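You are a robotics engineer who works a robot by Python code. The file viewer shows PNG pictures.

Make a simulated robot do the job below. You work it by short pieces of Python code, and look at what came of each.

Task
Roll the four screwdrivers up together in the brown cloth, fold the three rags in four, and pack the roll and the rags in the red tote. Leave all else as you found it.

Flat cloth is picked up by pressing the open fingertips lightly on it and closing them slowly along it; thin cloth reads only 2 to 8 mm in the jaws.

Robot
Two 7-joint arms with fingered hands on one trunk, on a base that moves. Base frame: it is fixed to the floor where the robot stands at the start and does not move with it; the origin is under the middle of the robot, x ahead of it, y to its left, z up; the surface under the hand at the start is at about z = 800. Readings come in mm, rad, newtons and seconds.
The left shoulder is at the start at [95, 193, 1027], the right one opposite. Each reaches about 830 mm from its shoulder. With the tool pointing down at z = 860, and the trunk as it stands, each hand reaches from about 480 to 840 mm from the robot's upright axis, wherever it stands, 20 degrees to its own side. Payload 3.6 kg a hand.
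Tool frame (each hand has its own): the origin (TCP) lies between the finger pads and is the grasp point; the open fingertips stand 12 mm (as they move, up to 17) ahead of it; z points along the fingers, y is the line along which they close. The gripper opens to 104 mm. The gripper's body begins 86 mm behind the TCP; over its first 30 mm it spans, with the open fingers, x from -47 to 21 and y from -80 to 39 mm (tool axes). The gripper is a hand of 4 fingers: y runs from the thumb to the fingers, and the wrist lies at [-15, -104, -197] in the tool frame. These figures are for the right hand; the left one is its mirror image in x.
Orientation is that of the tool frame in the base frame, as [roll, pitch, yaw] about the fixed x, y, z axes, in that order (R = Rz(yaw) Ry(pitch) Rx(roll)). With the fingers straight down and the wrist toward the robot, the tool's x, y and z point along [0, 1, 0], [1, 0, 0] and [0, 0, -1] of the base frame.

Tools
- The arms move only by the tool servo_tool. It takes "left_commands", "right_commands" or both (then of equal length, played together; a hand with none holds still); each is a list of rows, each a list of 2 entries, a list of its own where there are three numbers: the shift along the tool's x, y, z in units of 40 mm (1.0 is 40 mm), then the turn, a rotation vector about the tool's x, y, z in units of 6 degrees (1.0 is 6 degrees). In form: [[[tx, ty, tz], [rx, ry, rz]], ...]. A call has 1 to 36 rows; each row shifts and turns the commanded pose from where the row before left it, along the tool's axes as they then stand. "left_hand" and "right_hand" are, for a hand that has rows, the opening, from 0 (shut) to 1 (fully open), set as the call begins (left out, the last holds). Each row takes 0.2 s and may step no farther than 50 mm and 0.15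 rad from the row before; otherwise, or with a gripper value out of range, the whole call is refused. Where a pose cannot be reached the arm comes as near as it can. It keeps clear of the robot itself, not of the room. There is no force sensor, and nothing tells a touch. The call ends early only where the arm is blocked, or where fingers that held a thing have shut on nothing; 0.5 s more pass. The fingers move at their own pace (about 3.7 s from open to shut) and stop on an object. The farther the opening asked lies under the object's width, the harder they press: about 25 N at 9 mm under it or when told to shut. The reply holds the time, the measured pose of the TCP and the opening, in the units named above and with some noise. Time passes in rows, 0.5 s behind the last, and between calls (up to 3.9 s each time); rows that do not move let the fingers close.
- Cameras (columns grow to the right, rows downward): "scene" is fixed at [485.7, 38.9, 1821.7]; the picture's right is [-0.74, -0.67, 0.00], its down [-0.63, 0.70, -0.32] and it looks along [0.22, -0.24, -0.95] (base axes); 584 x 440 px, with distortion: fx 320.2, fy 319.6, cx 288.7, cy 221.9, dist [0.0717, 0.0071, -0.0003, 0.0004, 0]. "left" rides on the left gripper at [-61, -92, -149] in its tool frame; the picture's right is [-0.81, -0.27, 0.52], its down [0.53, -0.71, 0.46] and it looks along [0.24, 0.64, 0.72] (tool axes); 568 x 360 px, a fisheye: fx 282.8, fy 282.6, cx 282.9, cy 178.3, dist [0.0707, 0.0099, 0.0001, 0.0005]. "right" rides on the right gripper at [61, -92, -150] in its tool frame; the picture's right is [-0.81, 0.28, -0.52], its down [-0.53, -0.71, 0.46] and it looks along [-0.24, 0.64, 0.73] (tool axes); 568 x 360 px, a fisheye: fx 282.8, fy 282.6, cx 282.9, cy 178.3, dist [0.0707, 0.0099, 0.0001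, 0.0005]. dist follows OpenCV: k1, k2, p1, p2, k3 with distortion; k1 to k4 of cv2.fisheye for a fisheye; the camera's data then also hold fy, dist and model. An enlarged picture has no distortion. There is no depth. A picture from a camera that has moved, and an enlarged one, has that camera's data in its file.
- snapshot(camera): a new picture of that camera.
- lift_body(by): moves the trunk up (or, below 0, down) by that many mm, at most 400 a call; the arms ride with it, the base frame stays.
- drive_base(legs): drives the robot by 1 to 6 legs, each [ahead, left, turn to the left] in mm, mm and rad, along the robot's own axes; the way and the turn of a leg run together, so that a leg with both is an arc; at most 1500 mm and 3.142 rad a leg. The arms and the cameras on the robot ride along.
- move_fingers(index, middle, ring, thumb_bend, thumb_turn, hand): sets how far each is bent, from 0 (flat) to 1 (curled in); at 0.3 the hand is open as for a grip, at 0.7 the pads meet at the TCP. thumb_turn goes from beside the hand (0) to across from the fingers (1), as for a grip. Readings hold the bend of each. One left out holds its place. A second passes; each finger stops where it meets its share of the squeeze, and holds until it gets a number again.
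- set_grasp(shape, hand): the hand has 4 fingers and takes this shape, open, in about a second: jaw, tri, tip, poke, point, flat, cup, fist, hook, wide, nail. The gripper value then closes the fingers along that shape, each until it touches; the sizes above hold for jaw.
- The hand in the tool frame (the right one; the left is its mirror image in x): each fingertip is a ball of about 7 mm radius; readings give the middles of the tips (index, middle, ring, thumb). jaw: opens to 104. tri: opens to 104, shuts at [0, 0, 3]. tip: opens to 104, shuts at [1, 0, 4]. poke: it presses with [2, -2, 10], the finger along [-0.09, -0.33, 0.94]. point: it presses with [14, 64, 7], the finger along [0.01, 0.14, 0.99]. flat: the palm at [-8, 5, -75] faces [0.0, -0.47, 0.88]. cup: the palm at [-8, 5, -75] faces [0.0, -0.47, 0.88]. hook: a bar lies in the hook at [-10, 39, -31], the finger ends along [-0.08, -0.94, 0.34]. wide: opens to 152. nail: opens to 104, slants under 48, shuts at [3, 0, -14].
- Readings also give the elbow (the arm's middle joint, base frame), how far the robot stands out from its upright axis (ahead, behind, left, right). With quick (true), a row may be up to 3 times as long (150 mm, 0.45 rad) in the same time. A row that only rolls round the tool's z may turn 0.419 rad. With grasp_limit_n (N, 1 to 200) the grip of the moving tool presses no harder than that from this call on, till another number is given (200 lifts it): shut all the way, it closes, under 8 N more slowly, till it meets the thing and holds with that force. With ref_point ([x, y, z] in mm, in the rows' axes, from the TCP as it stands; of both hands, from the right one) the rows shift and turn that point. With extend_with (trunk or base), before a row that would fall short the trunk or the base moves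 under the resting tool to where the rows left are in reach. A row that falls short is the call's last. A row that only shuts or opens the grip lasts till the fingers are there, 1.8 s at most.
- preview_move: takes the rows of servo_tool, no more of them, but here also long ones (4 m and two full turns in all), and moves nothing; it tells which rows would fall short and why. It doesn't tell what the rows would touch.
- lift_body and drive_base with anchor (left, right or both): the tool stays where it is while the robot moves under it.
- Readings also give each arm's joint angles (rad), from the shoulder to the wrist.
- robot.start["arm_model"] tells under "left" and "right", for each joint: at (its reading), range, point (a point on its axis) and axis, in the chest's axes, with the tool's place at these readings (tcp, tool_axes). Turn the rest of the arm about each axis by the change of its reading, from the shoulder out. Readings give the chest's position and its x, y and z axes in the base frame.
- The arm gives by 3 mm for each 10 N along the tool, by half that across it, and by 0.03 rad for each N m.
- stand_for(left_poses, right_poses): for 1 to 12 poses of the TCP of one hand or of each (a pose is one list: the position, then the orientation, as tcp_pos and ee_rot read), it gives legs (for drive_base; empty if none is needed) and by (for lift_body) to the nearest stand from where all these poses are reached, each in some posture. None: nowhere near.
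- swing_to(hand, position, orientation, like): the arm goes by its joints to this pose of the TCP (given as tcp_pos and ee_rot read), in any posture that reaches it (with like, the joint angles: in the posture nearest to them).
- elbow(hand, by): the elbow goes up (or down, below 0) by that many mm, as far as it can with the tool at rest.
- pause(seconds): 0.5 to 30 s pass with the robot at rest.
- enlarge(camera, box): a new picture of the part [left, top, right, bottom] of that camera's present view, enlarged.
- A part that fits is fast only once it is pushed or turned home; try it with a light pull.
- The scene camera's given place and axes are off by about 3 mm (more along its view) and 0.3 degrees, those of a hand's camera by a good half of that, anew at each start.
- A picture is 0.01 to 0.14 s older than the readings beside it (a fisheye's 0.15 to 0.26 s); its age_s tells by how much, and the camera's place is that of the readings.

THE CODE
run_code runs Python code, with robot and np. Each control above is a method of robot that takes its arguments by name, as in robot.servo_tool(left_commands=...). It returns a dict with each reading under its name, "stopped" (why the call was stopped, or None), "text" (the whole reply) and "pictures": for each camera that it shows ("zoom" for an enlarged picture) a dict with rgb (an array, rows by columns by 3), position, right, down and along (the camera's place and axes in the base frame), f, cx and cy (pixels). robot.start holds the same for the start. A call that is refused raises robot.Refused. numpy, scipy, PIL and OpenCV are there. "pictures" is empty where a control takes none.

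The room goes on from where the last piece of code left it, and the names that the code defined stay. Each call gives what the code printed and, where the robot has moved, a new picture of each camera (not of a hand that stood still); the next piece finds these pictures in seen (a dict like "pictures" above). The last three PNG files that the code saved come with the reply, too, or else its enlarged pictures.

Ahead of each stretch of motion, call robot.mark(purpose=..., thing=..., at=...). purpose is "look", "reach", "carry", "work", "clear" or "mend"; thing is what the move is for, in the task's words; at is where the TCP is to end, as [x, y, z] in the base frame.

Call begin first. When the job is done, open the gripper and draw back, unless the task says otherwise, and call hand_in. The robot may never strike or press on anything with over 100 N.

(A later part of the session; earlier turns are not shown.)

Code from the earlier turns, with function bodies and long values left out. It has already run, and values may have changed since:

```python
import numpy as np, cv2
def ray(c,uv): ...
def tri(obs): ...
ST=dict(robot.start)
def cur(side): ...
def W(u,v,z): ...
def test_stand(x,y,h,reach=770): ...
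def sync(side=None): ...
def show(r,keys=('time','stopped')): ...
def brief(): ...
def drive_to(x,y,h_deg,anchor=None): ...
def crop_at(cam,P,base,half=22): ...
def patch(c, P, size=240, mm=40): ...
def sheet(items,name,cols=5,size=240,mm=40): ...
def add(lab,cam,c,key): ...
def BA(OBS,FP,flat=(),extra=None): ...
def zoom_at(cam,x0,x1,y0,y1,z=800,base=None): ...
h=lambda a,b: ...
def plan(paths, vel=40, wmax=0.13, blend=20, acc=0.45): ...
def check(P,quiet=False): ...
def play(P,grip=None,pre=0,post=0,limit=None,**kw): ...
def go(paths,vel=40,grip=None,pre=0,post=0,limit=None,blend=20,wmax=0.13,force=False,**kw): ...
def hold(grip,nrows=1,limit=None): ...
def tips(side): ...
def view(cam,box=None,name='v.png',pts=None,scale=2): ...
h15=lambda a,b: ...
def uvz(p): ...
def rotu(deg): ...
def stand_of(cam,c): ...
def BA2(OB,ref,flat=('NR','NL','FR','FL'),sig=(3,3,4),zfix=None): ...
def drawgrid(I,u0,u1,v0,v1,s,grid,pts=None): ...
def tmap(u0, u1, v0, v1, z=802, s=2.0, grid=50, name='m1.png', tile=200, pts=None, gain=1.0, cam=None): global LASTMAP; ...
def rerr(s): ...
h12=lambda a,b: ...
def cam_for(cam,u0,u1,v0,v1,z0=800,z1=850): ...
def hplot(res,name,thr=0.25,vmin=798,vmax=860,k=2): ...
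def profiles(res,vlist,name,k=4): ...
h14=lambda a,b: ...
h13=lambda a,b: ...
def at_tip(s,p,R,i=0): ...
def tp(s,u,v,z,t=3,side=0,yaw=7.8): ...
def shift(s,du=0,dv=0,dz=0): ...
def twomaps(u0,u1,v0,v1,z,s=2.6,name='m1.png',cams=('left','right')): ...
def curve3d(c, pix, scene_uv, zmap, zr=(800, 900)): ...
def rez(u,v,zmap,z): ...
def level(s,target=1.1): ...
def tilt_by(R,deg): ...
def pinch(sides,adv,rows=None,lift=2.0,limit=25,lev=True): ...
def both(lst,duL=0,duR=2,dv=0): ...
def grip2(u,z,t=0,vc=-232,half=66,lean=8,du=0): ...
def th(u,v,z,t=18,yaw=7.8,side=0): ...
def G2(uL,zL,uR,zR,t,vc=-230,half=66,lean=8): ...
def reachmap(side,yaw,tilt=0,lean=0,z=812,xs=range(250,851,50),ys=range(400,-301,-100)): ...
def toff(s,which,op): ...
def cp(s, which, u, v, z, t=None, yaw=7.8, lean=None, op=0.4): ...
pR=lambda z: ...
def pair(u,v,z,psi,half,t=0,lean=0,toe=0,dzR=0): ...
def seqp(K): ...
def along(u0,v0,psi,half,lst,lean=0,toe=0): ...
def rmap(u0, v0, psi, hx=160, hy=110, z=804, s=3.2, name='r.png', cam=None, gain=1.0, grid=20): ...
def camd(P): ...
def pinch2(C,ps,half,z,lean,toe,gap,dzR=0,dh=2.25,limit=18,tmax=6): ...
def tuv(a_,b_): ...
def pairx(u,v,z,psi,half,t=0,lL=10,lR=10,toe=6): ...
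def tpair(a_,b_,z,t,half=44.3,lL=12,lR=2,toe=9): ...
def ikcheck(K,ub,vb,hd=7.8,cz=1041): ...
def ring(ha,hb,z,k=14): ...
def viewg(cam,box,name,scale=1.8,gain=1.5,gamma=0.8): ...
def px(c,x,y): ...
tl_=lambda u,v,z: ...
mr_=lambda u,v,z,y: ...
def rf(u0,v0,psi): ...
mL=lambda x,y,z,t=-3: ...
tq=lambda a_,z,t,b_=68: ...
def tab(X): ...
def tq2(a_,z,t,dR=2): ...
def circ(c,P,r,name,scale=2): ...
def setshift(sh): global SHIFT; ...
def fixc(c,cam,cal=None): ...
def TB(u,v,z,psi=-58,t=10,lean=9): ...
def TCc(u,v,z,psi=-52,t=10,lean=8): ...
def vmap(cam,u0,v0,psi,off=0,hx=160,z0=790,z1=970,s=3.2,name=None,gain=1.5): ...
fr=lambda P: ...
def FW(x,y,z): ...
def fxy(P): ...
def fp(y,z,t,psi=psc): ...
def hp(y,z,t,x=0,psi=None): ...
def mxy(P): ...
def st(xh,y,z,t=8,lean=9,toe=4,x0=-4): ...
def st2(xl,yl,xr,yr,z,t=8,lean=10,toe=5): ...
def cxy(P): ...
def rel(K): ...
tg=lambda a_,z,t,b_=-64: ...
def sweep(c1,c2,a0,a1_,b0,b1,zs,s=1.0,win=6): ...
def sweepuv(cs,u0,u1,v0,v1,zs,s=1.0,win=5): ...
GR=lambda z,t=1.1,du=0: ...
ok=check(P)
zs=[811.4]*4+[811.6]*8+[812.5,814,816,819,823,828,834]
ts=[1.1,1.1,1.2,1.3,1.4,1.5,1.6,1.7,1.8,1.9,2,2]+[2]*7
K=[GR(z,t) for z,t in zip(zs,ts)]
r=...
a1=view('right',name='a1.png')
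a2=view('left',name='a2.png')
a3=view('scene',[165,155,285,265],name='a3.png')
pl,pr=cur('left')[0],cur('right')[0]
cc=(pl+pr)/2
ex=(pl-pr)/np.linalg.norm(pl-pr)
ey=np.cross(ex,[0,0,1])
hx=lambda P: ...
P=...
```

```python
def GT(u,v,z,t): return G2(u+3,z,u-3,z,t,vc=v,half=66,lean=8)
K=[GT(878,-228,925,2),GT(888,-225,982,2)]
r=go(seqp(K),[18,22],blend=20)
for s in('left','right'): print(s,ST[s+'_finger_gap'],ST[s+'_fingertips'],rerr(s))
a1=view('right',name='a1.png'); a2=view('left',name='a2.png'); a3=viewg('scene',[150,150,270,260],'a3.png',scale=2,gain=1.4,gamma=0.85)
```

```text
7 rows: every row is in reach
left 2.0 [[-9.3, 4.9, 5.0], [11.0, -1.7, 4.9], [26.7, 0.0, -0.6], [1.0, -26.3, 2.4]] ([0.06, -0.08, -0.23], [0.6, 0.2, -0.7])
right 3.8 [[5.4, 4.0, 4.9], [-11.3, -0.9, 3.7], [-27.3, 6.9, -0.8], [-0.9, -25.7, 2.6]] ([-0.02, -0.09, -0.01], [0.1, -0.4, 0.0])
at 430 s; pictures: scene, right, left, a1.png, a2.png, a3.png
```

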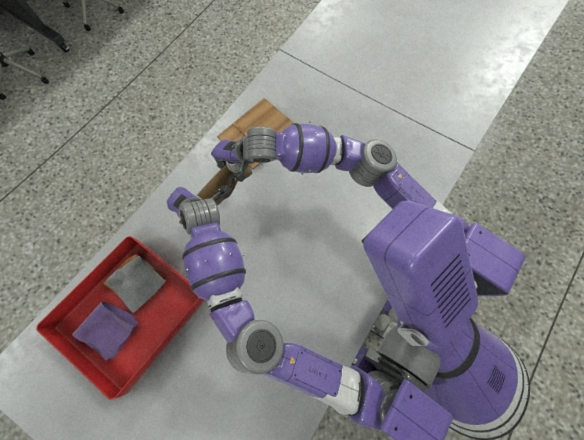

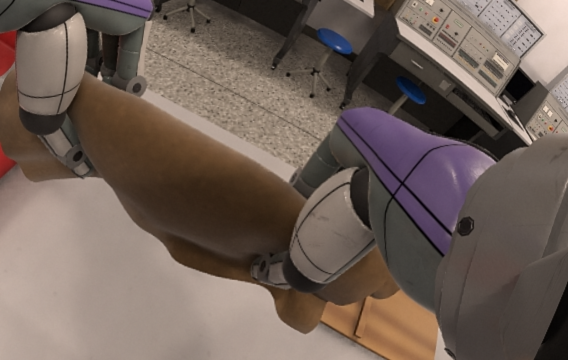

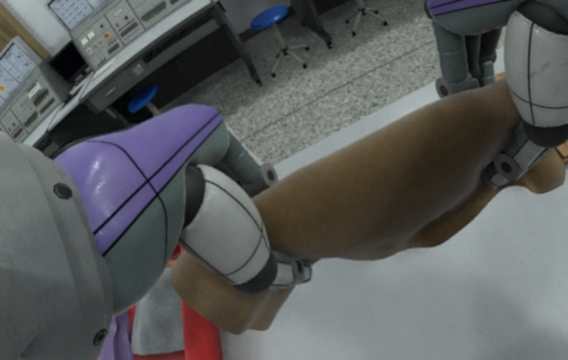

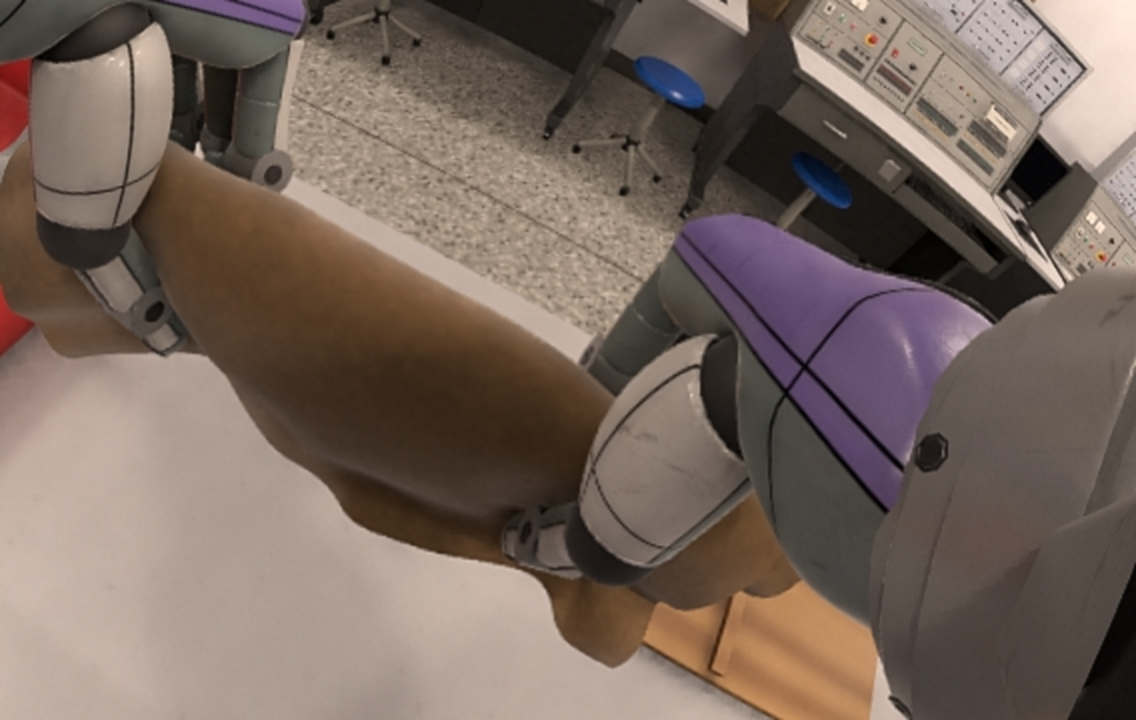

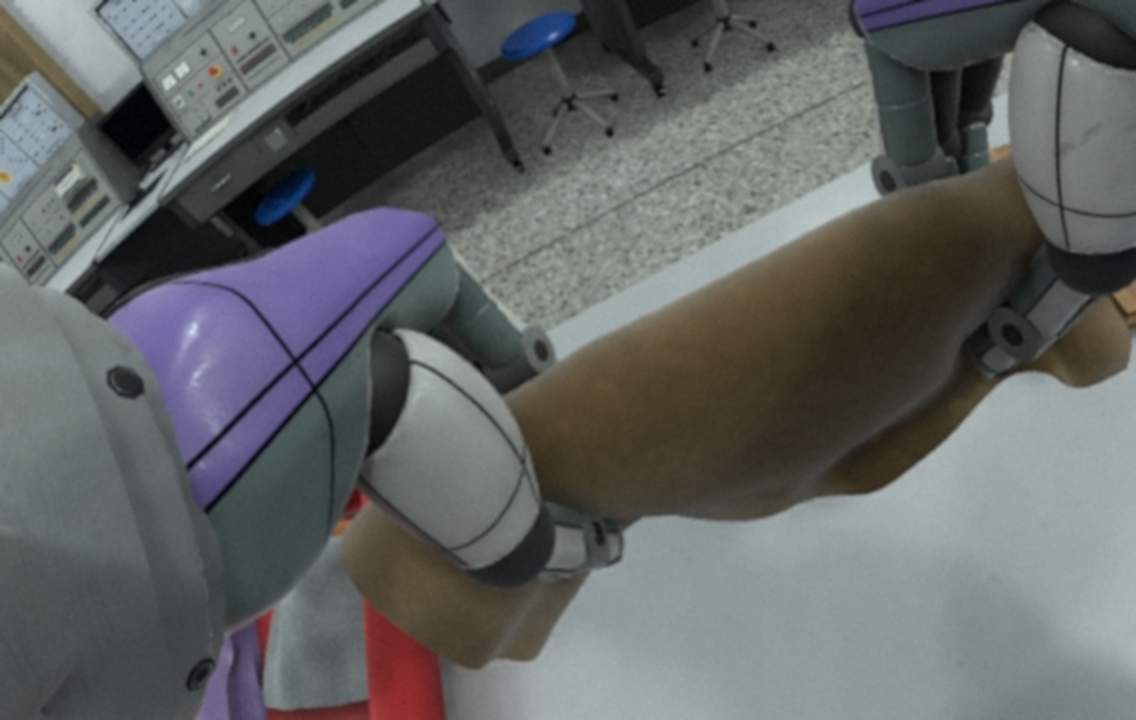

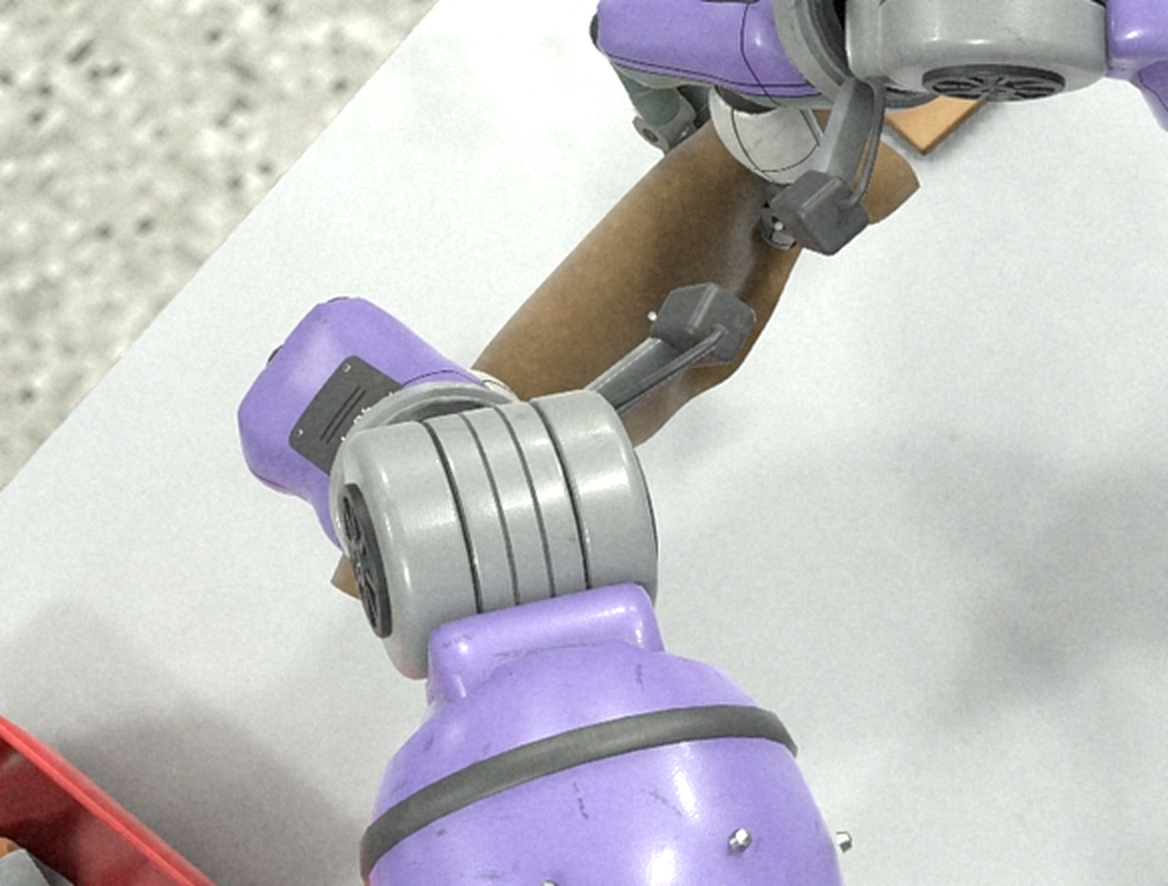

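```python
p=W(146,181,0); r=drive_to(p[0],p[1],7.4); brief()
bx,by,bh=ST['robot x, y, heading']; print(uvz(np.array([bx,by,0])),np.degrees(bh))
for s in('left','right'): print(s,tab(cur(s)[0]),ST[s+'_fingertips'])
a1=view('right',name='a1.png',pts=ring(147,163,875)); a2=view('left',name='a2.png',pts=ring(147,163,875)); a3=viewg('scene',[20,230,210,410],'a3.png',scale=2.2,gain=1.3,gamma=0.85)
```

```text
leg [[-7.83000e+00  4.05139e+02 -4.00000e-03]]
stopped: None wall 30.7
left p [842.5 361.  981.7] uv 883.7 243.3 err [0. 0. 0.] rot 0.0 gap 2.0 q [2.602, 0.295, -1.881, 0.965, 1.655, -1.023, 0.759] el [461.0, 498.0, 1141.0]
right p [855.1 229.1 981.5] uv 878.3 110.9 err [0. 0. 0.] rot 0.0 gap 3.8 q [2.353, 0.312, -1.33, 1.007, 1.192, -1.283, 0.744] el [546.0, -14.0, 1082.0]
t 434.2 base [122.4, 192.5, 0.135] chest [196.6, 203.3, 1042.0]
[147.4 174.1   0. ] 7.734930234266114
left [-35.2  60.2 981.7] [[-9.3, 4.9, 5.0], [11.0, -1.7, 4.9], [26.7, 0.0, -0.6], [1.0, -26.3, 2.4]]
right [-34.  -72.3 981.5] [[5.4, 4.0, 4.9], [-11.3, -0.9, 3.7], [-27.3, 6.9, -0.8], [-0.9, -25.7, 2.6]]
at 435 s; pictures: scene, right, left, a1.png, a2.png, a3.png
```

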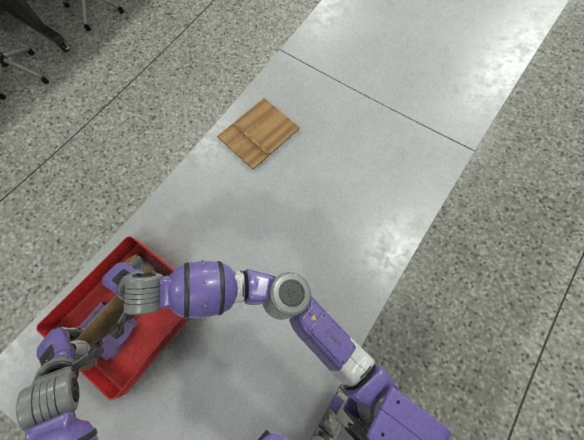

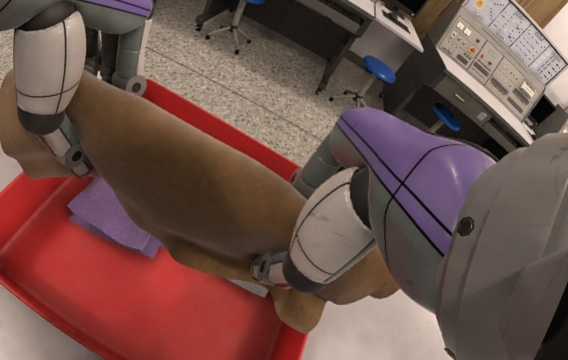

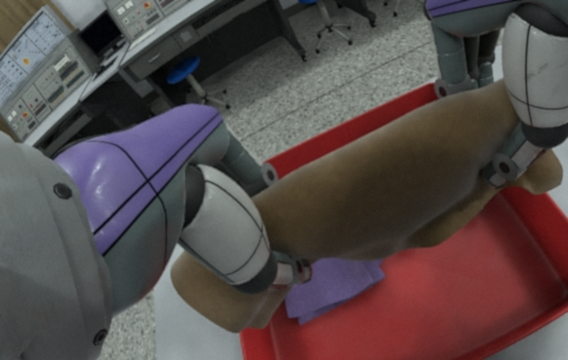

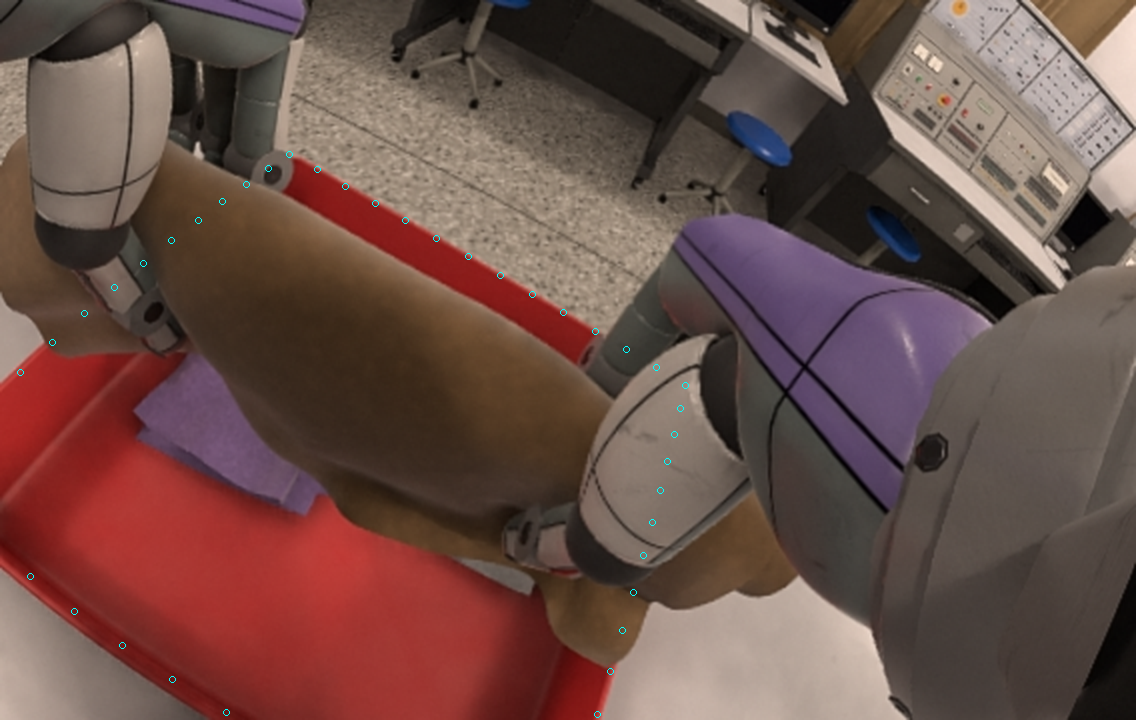

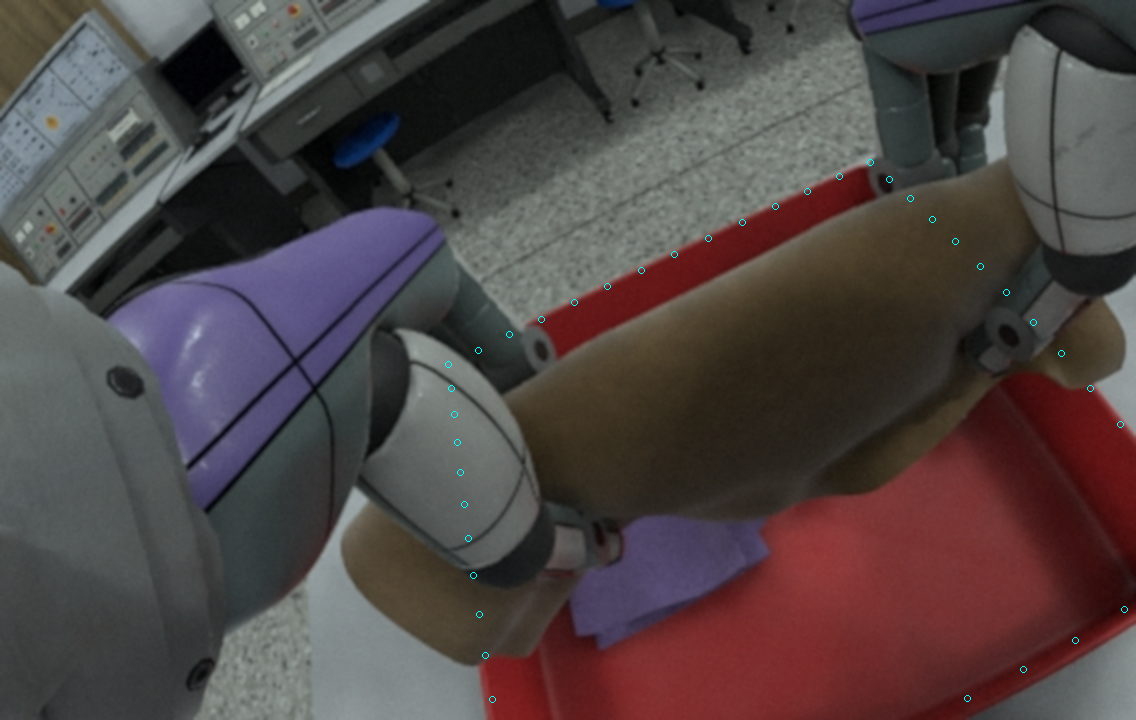

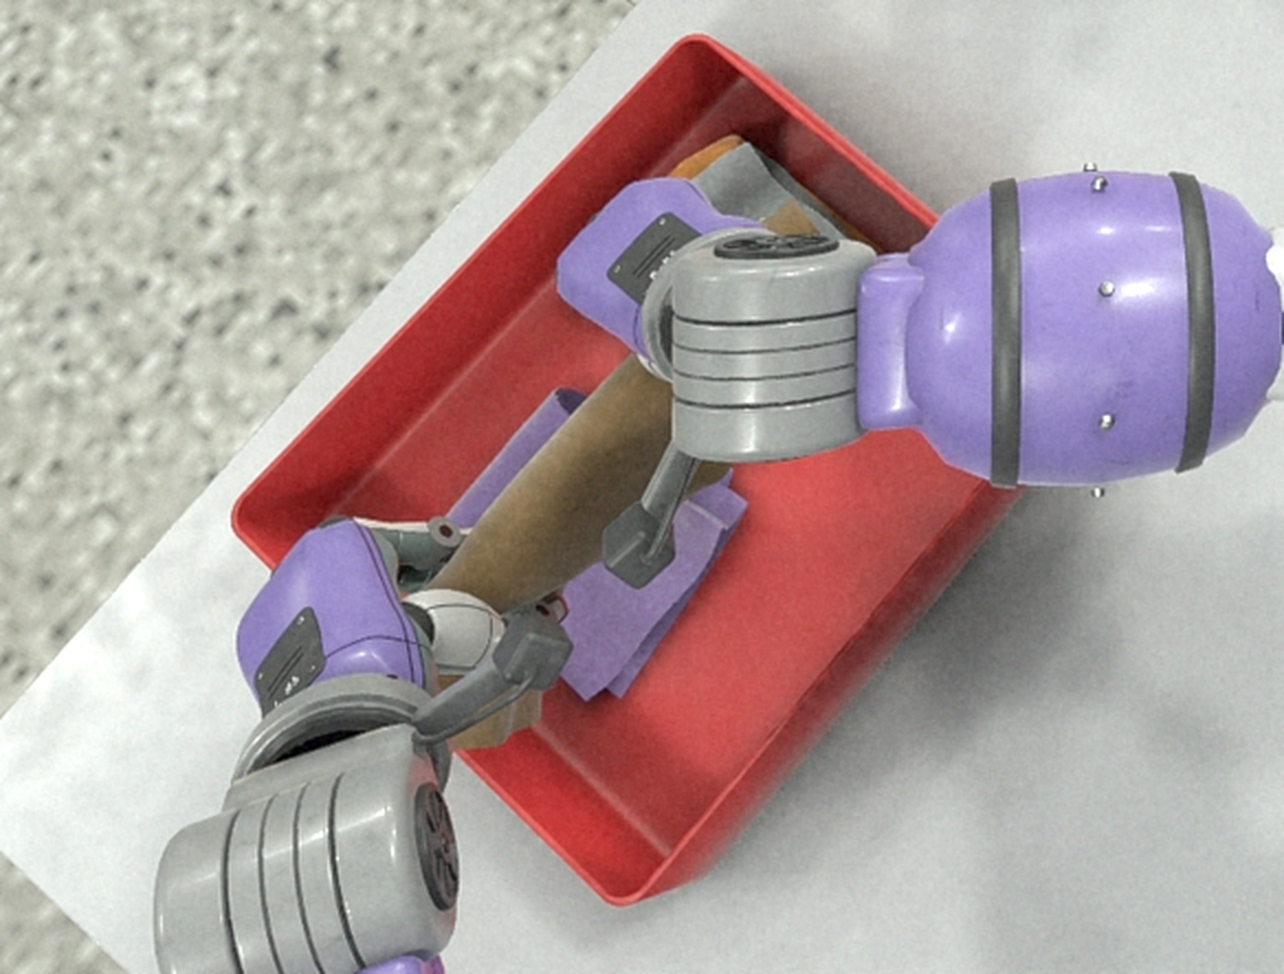

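```python
def tool(s,P): p,R=cur(s); return ((P-p)@R).round(1)
for nm,s,o in (('L MCP','left',[(a1,h(82,243)),(a2,h(512,556))]),('L IP','left',[(a1,h(152,313)),(a2,h(600,545))]),('R MCP','right',[(a1,h(610,553)),(a2,h(1098,268))]),('R IP','right',[(a1,h(526,535)),(a2,h(1008,333))]),('L barrel','left',[(a1,h(98,135)),(a2,h(447,440))])):
    P,res=tri(o); print(nm,tool(s,P),res)
d=np.linalg.norm(tri([(a1,h(82,243)),(a2,h(512,556))])[0]-a1['position'])
for w,(x0,x1,y) in (('MCP',(35,131,235)),('barrel',(29,172,110))):
    ang=np.arccos(ray(a1,h(x0,y))@ray(a1,h(x1,y))/np.linalg.norm(ray(a1,h(x0,y)))/np.linalg.norm(ray(a1,h(x1,y)))); print(w,'dia',round(ang*(d if w=='MCP' else d*0.8),1))
def RT(a_,z,t,b_=-3): u_,v_=tuv(a_,b_); return GT(u_,v_,z,t)
K=[RT(-24,910,0),RT(-26,873,-2),RT(-55,851,-5),RT(-83,835,-8)]
P=plan(seqp(K),[24,18,12,10],blend=16); ok=check(P); print(camd(P))
for s in P: print(s,tab(P[s][-1][0]))
```

```text
L MCP [  5.8 -38.2 -41.1] [1.3, 1.3]
L IP [ -5.7 -33.9 -14.5] [2.0, 2.0]
R MCP [ -1.4 -41.6 -48.3] [0.9, 0.9]
R IP [  7.7 -33.2 -18.9] [0.2, 0.2]
L barrel [ -7.1 -29.1 -74.7] [1.5, 1.5]
MCP dia 24.7
barrel dia 28.8
12 rows: every row is in reach
[53, 53, 53, 53, 53, 53, 53, 53, 53, 53, 53, 53]
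left [-83.3  63.1 835. ]
right [-82.7 -69.1 835. ]
at 435 s; pictures: scene
```

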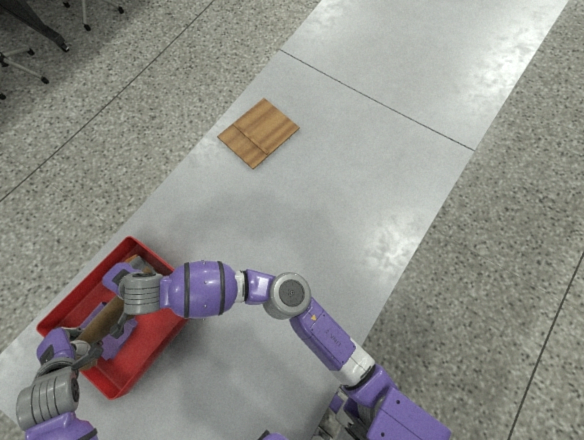

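```python
r=play(P); brief()
for s in('left','right'): print(s,tab(cur(s)[0]),ST[s+'_fingertips'],rerr(s))
a1=view('right',name='a1.png'); a2=view('left',name='a2.png'); a3=viewg('scene',[40,240,210,400],'a3.png',scale=2.2,gain=1.3,gamma=0.85)
```

```text
left p [794.4 358.7 835.2] uv 835.7 247.6 err [ 0.1 -1.   0.2] rot 0.09 gap 2.0 q [2.435, 0.398, -1.953, 1.211, 1.567, -0.941, 0.927] el [463.0, 530.0, 1087.0]
right p [806.4 226.9 835.2] uv 829.7 115.4 err [ 0.1 -1.2  0.2] rot 0.22 gap 3.8 q [2.126, 0.407, -1.395, 1.237, 1.155, -1.253, 0.909] el [547.0, -42.0, 1012.0]
t 438.4 base [122.4, 192.1, 0.135] chest [196.7, 201.9, 1042.1]
left [-83.4  62.  835.2] [[-9.3, 4.9, 5.0], [11.0, -1.7, 4.9], [26.7, 0.0, -0.6], [0.8, -25.6, 3.3]] ([0.09, 0.01, -0.03], [0.1, -1.0, 0.2])
right [-82.7 -70.3 835.2] [[5.4, 4.0, 4.9], [-11.2, -1.5, 3.9], [-27.3, 6.9, -0.8], [-0.9, -25.7, 2.6]] ([-0.05, 0.13, 0.18], [0.1, -1.2, 0.2])
at 438 s; pictures: scene, right, left, a1.png, a2.png, a3.png
```

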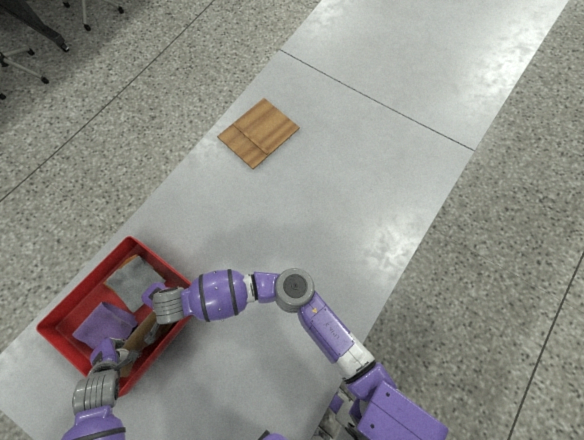

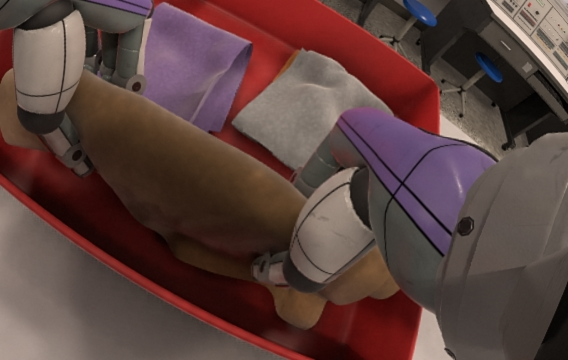

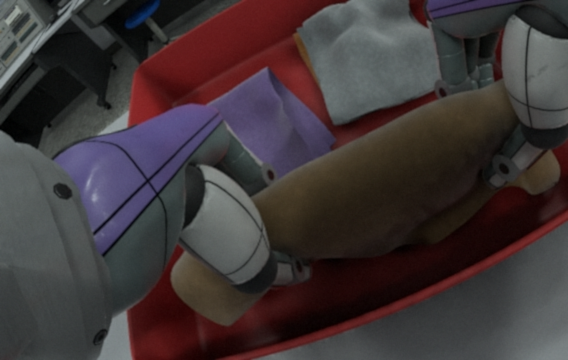

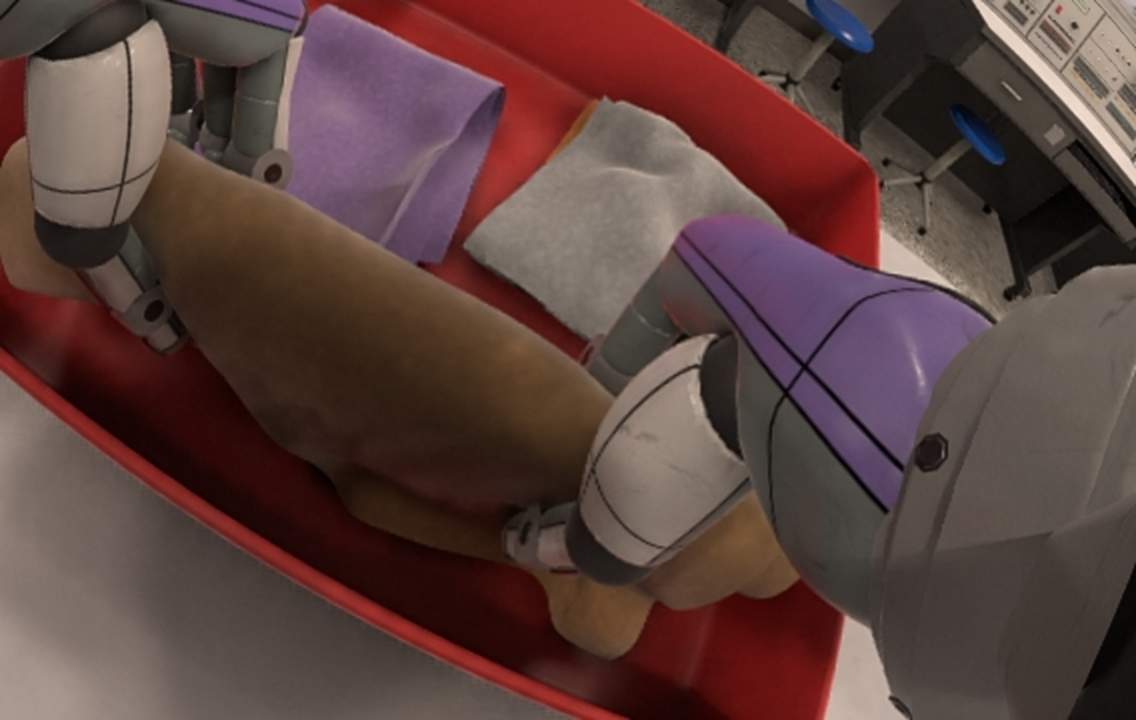

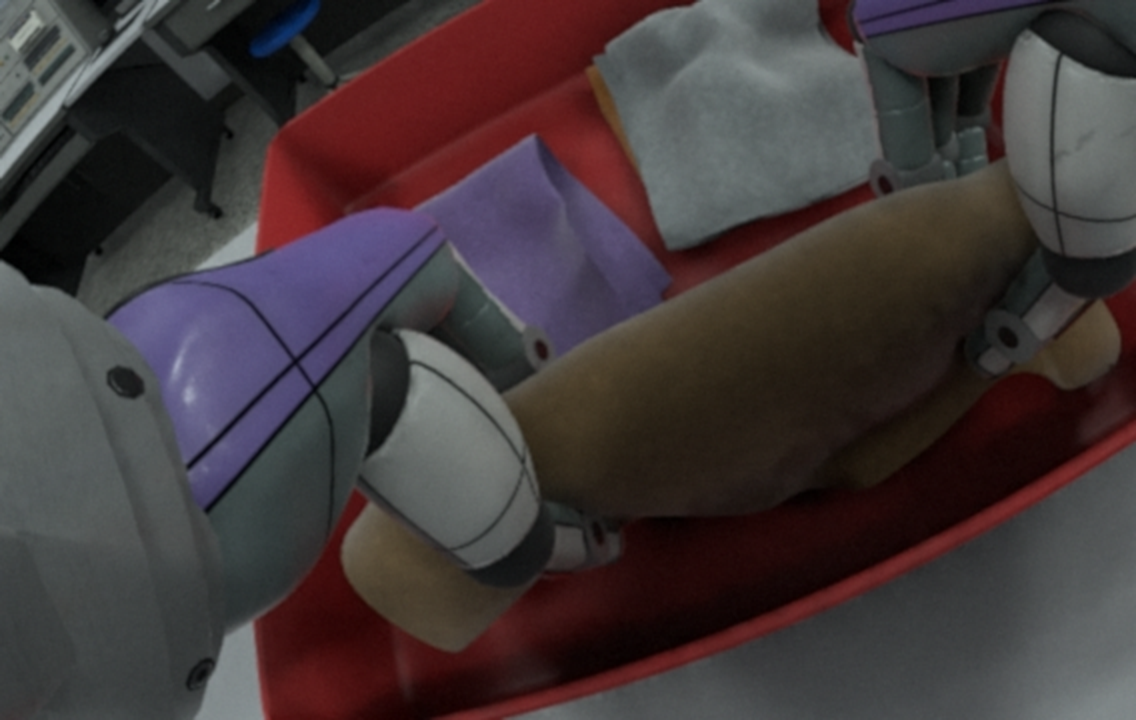

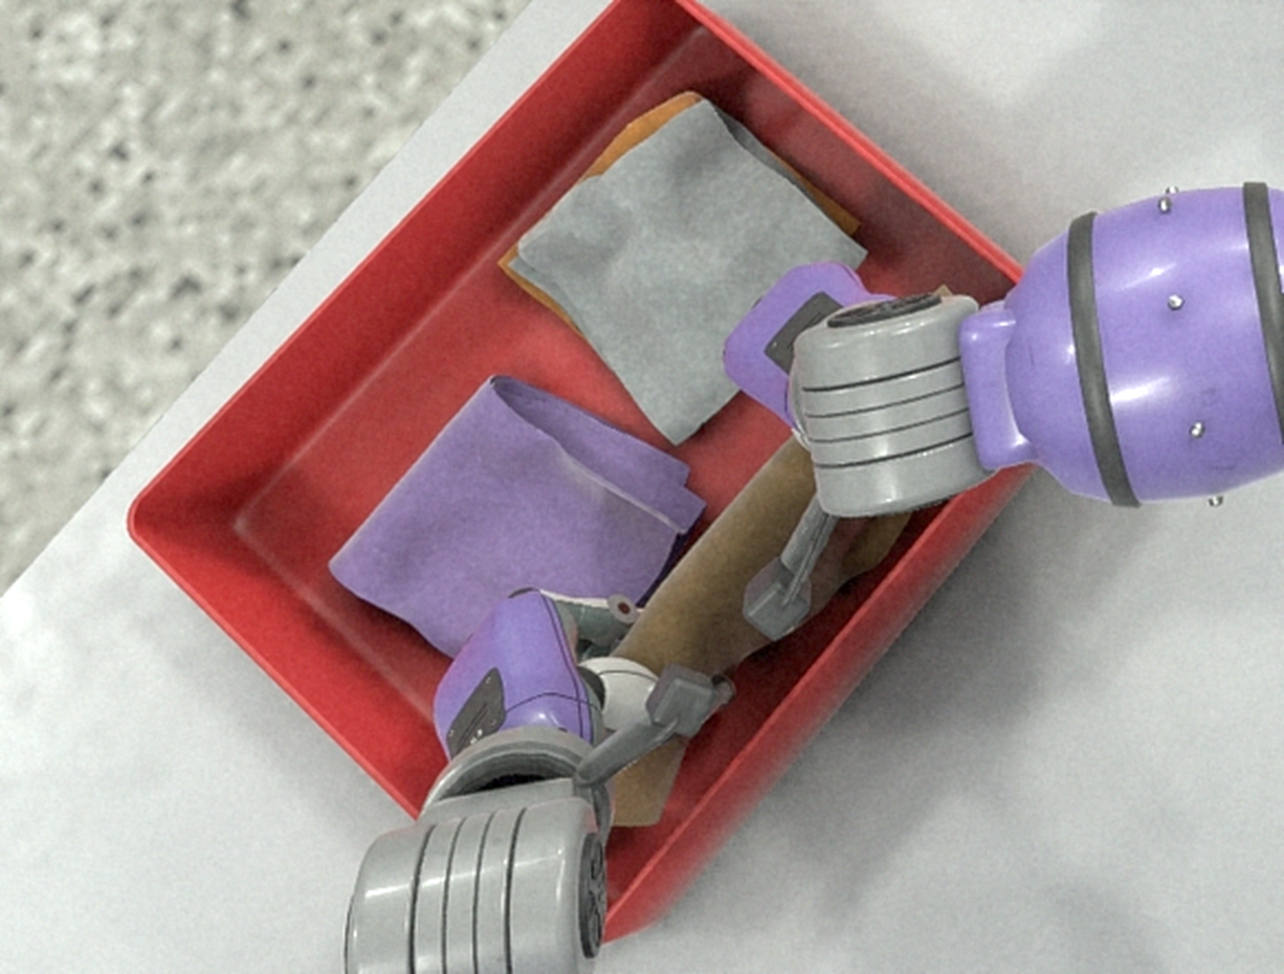

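```python
print(RT(-84,826,-8))
r=robot.snapshot(camera='scene')
print(r['text'])
robot.snapshot(camera='left'); robot.snapshot(camera='right')
z_=robot.enlarge(camera='scene',box=[40,240,210,400])
```

```text
{'left': (array([793.33120607, 359.65125449, 826.        ]), array([[-0.15358474,  0.98110595, -0.1176556 ],
       [ 0.97847726,  0.1343948 , -0.15658959],
       [-0.13781868, -0.1391731 , -0.98063085]])), 'right': (array([805.30117459, 228.05824611, 826.        ]), array([[-0.11520485,  0.98110595, -0.15543151],
       [ 0.98373465,  0.1343948 ,  0.11918131],
       [ 0.13781868, -0.1391731 , -0.98063085]]))}
taken
at 438 s; pictures: 1248_zoom.png
```

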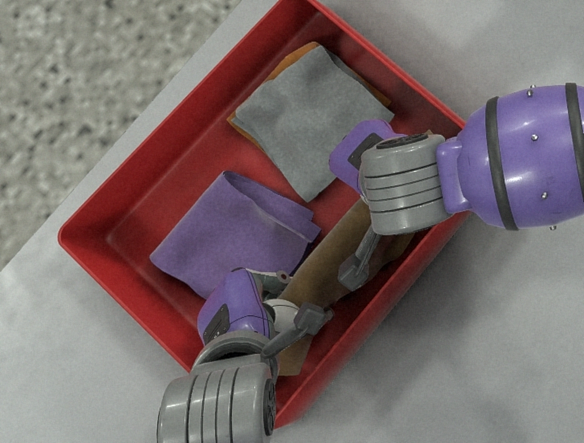

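```python
brief()
view('left',None,'l.png'); view('right',None,'r.png')
for s in ('left','right'):
    try:
        T=tips(s)
        print(s,[np.round(list(tab(p))+[p[2]],1) for p in T])
    except Exception as e: print(e)
```

```text
left p [794.4 358.7 835.2] uv 835.7 247.6 err [ 0.1 -1.   0.2] rot 0.09 gap 2.0 q [2.435, 0.398, -1.953, 1.211, 1.567, -0.941, 0.927] el [463.0, 530.0, 1087.0]
right p [806.4 226.9 835.2] uv 829.7 115.4 err [ 0.1 -1.2  0.2] rot 0.22 gap 3.8 q [2.126, 0.407, -1.395, 1.237, 1.155, -1.253, 0.909] el [547.0, -42.0, 1012.0]
t 438.4 base [122.4, 192.1, 0.135] chest [196.7, 201.9, 1042.1]
left [array([-78.5,  52.4, 830.9, 830.9]), array([-86.5,  72.1, 829.1, 829.1]), array([-85.1,  88.5, 832.1, 832.1]), array([-109.2,   61. ,  835.5,  835.5])]
right [array([-79.6, -64.1, 830.6, 830.6]), array([-84.4, -80.9, 830. , 830. ]), array([-75. , -97.1, 831.2, 831.2]), array([-108.4,  -72.1,  836.1,  836.1])]
at 438 s; pictures: l.png, r.png
```

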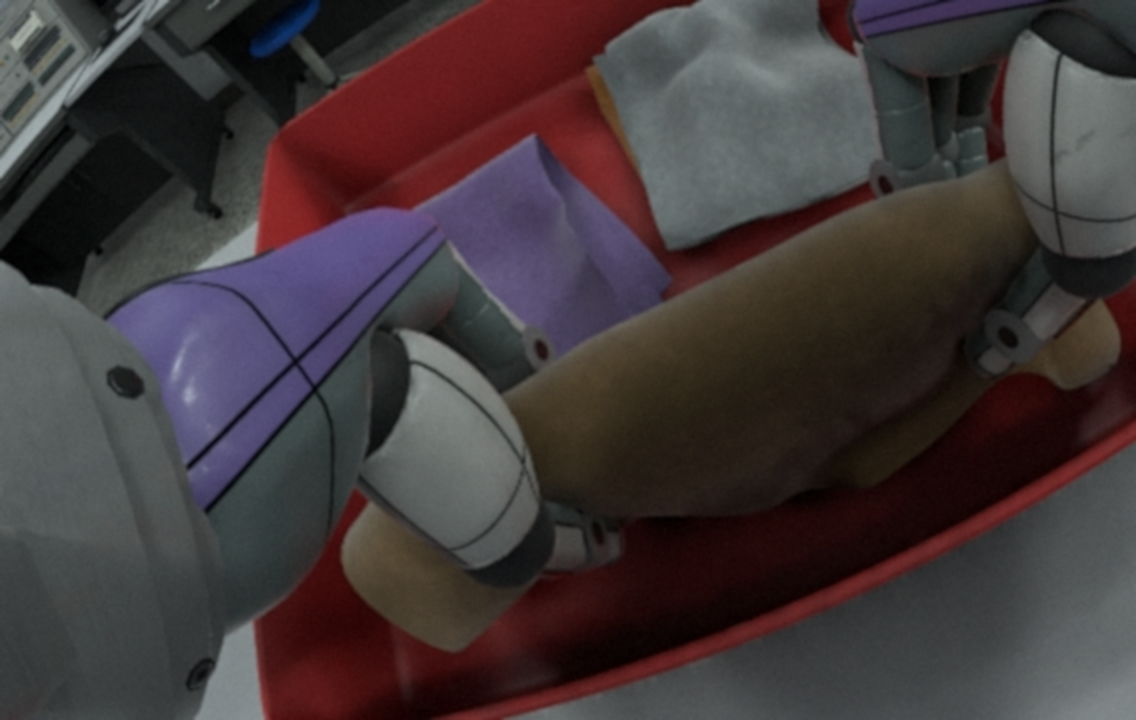

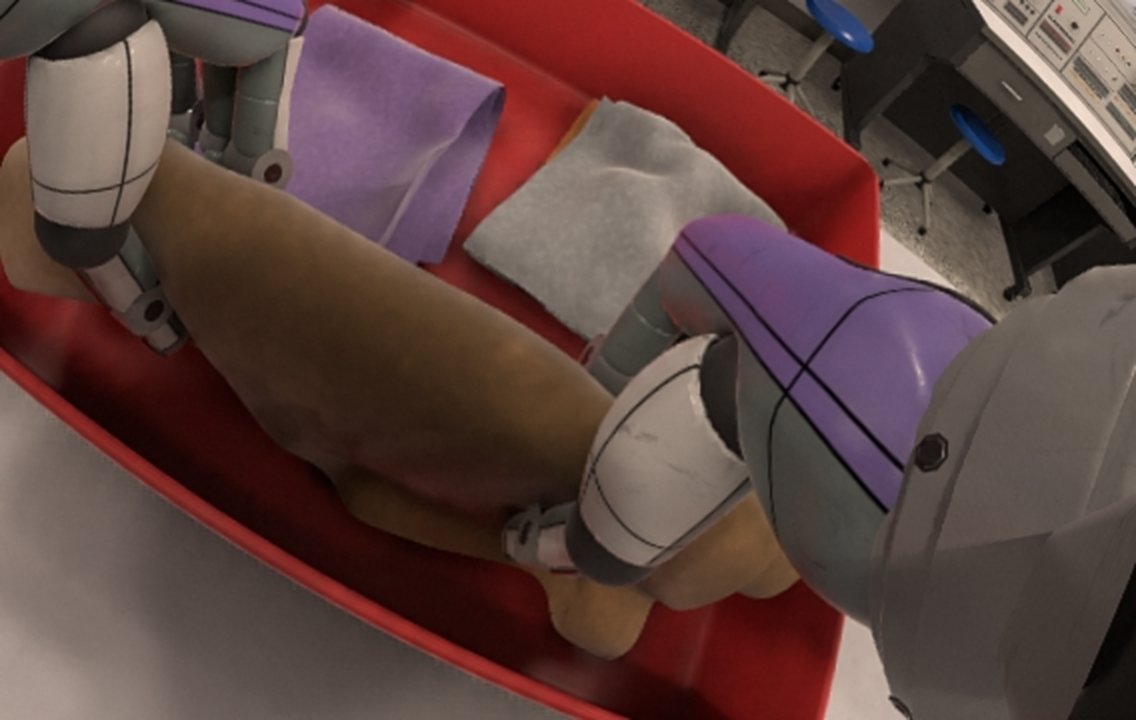

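```python
robot.mark(purpose='clear', thing='the roll', at=[float(x) for x in RT(-84,826,-8)['right'][0]])
K=[RT(-83.5,831,-8),RT(-84,827,-8)]+[RT(-84,826,-8)]*10
r=play(seqp(K),grip={'left':.72,'right':.72})
brief()
for s in ('left','right'):
    print(s,[np.round(list(tab(p)),1) for p in tips(s)])
view('left',None,'l.png'); view('right',None,'r.png'); view('scene',[40,240,210,400],'s.png')
```

```text
left p [793.6 358.5 826.5] uv 834.9 247.5 err [ 0.3 -1.2  0.5] rot 0.2 gap 76.3 q [2.433, 0.393, -1.988, 1.215, 1.576, -0.908, 0.934] el [464.0, 529.0, 1087.0]
right p [804.7 228.1 826.8] uv 828.2 116.8 err [-0.6  0.   0.8] rot 0.12 gap 75.1 q [2.11, 0.407, -1.4, 1.244, 1.143, -1.239, 0.916] el [546.0, -43.0, 1008.0]
t 441.2 base [122.4, 192.1, 0.135] chest [196.3, 201.8, 1042.9]
left [array([-41.2,  57.5, 817. ]), array([-41.4,  75. , 814.7]), array([-41.7,  90.9, 815.9]), array([-129.7,   58.5,  830.2])]
right [array([-41.2, -61. , 817.5]), array([-39.9, -77. , 815.4]), array([-39. , -94.7, 816.7]), array([-129.4,  -70.9,  830.4])]
at 441 s; pictures: scene, right, left, l.png, r.png, s.png
```

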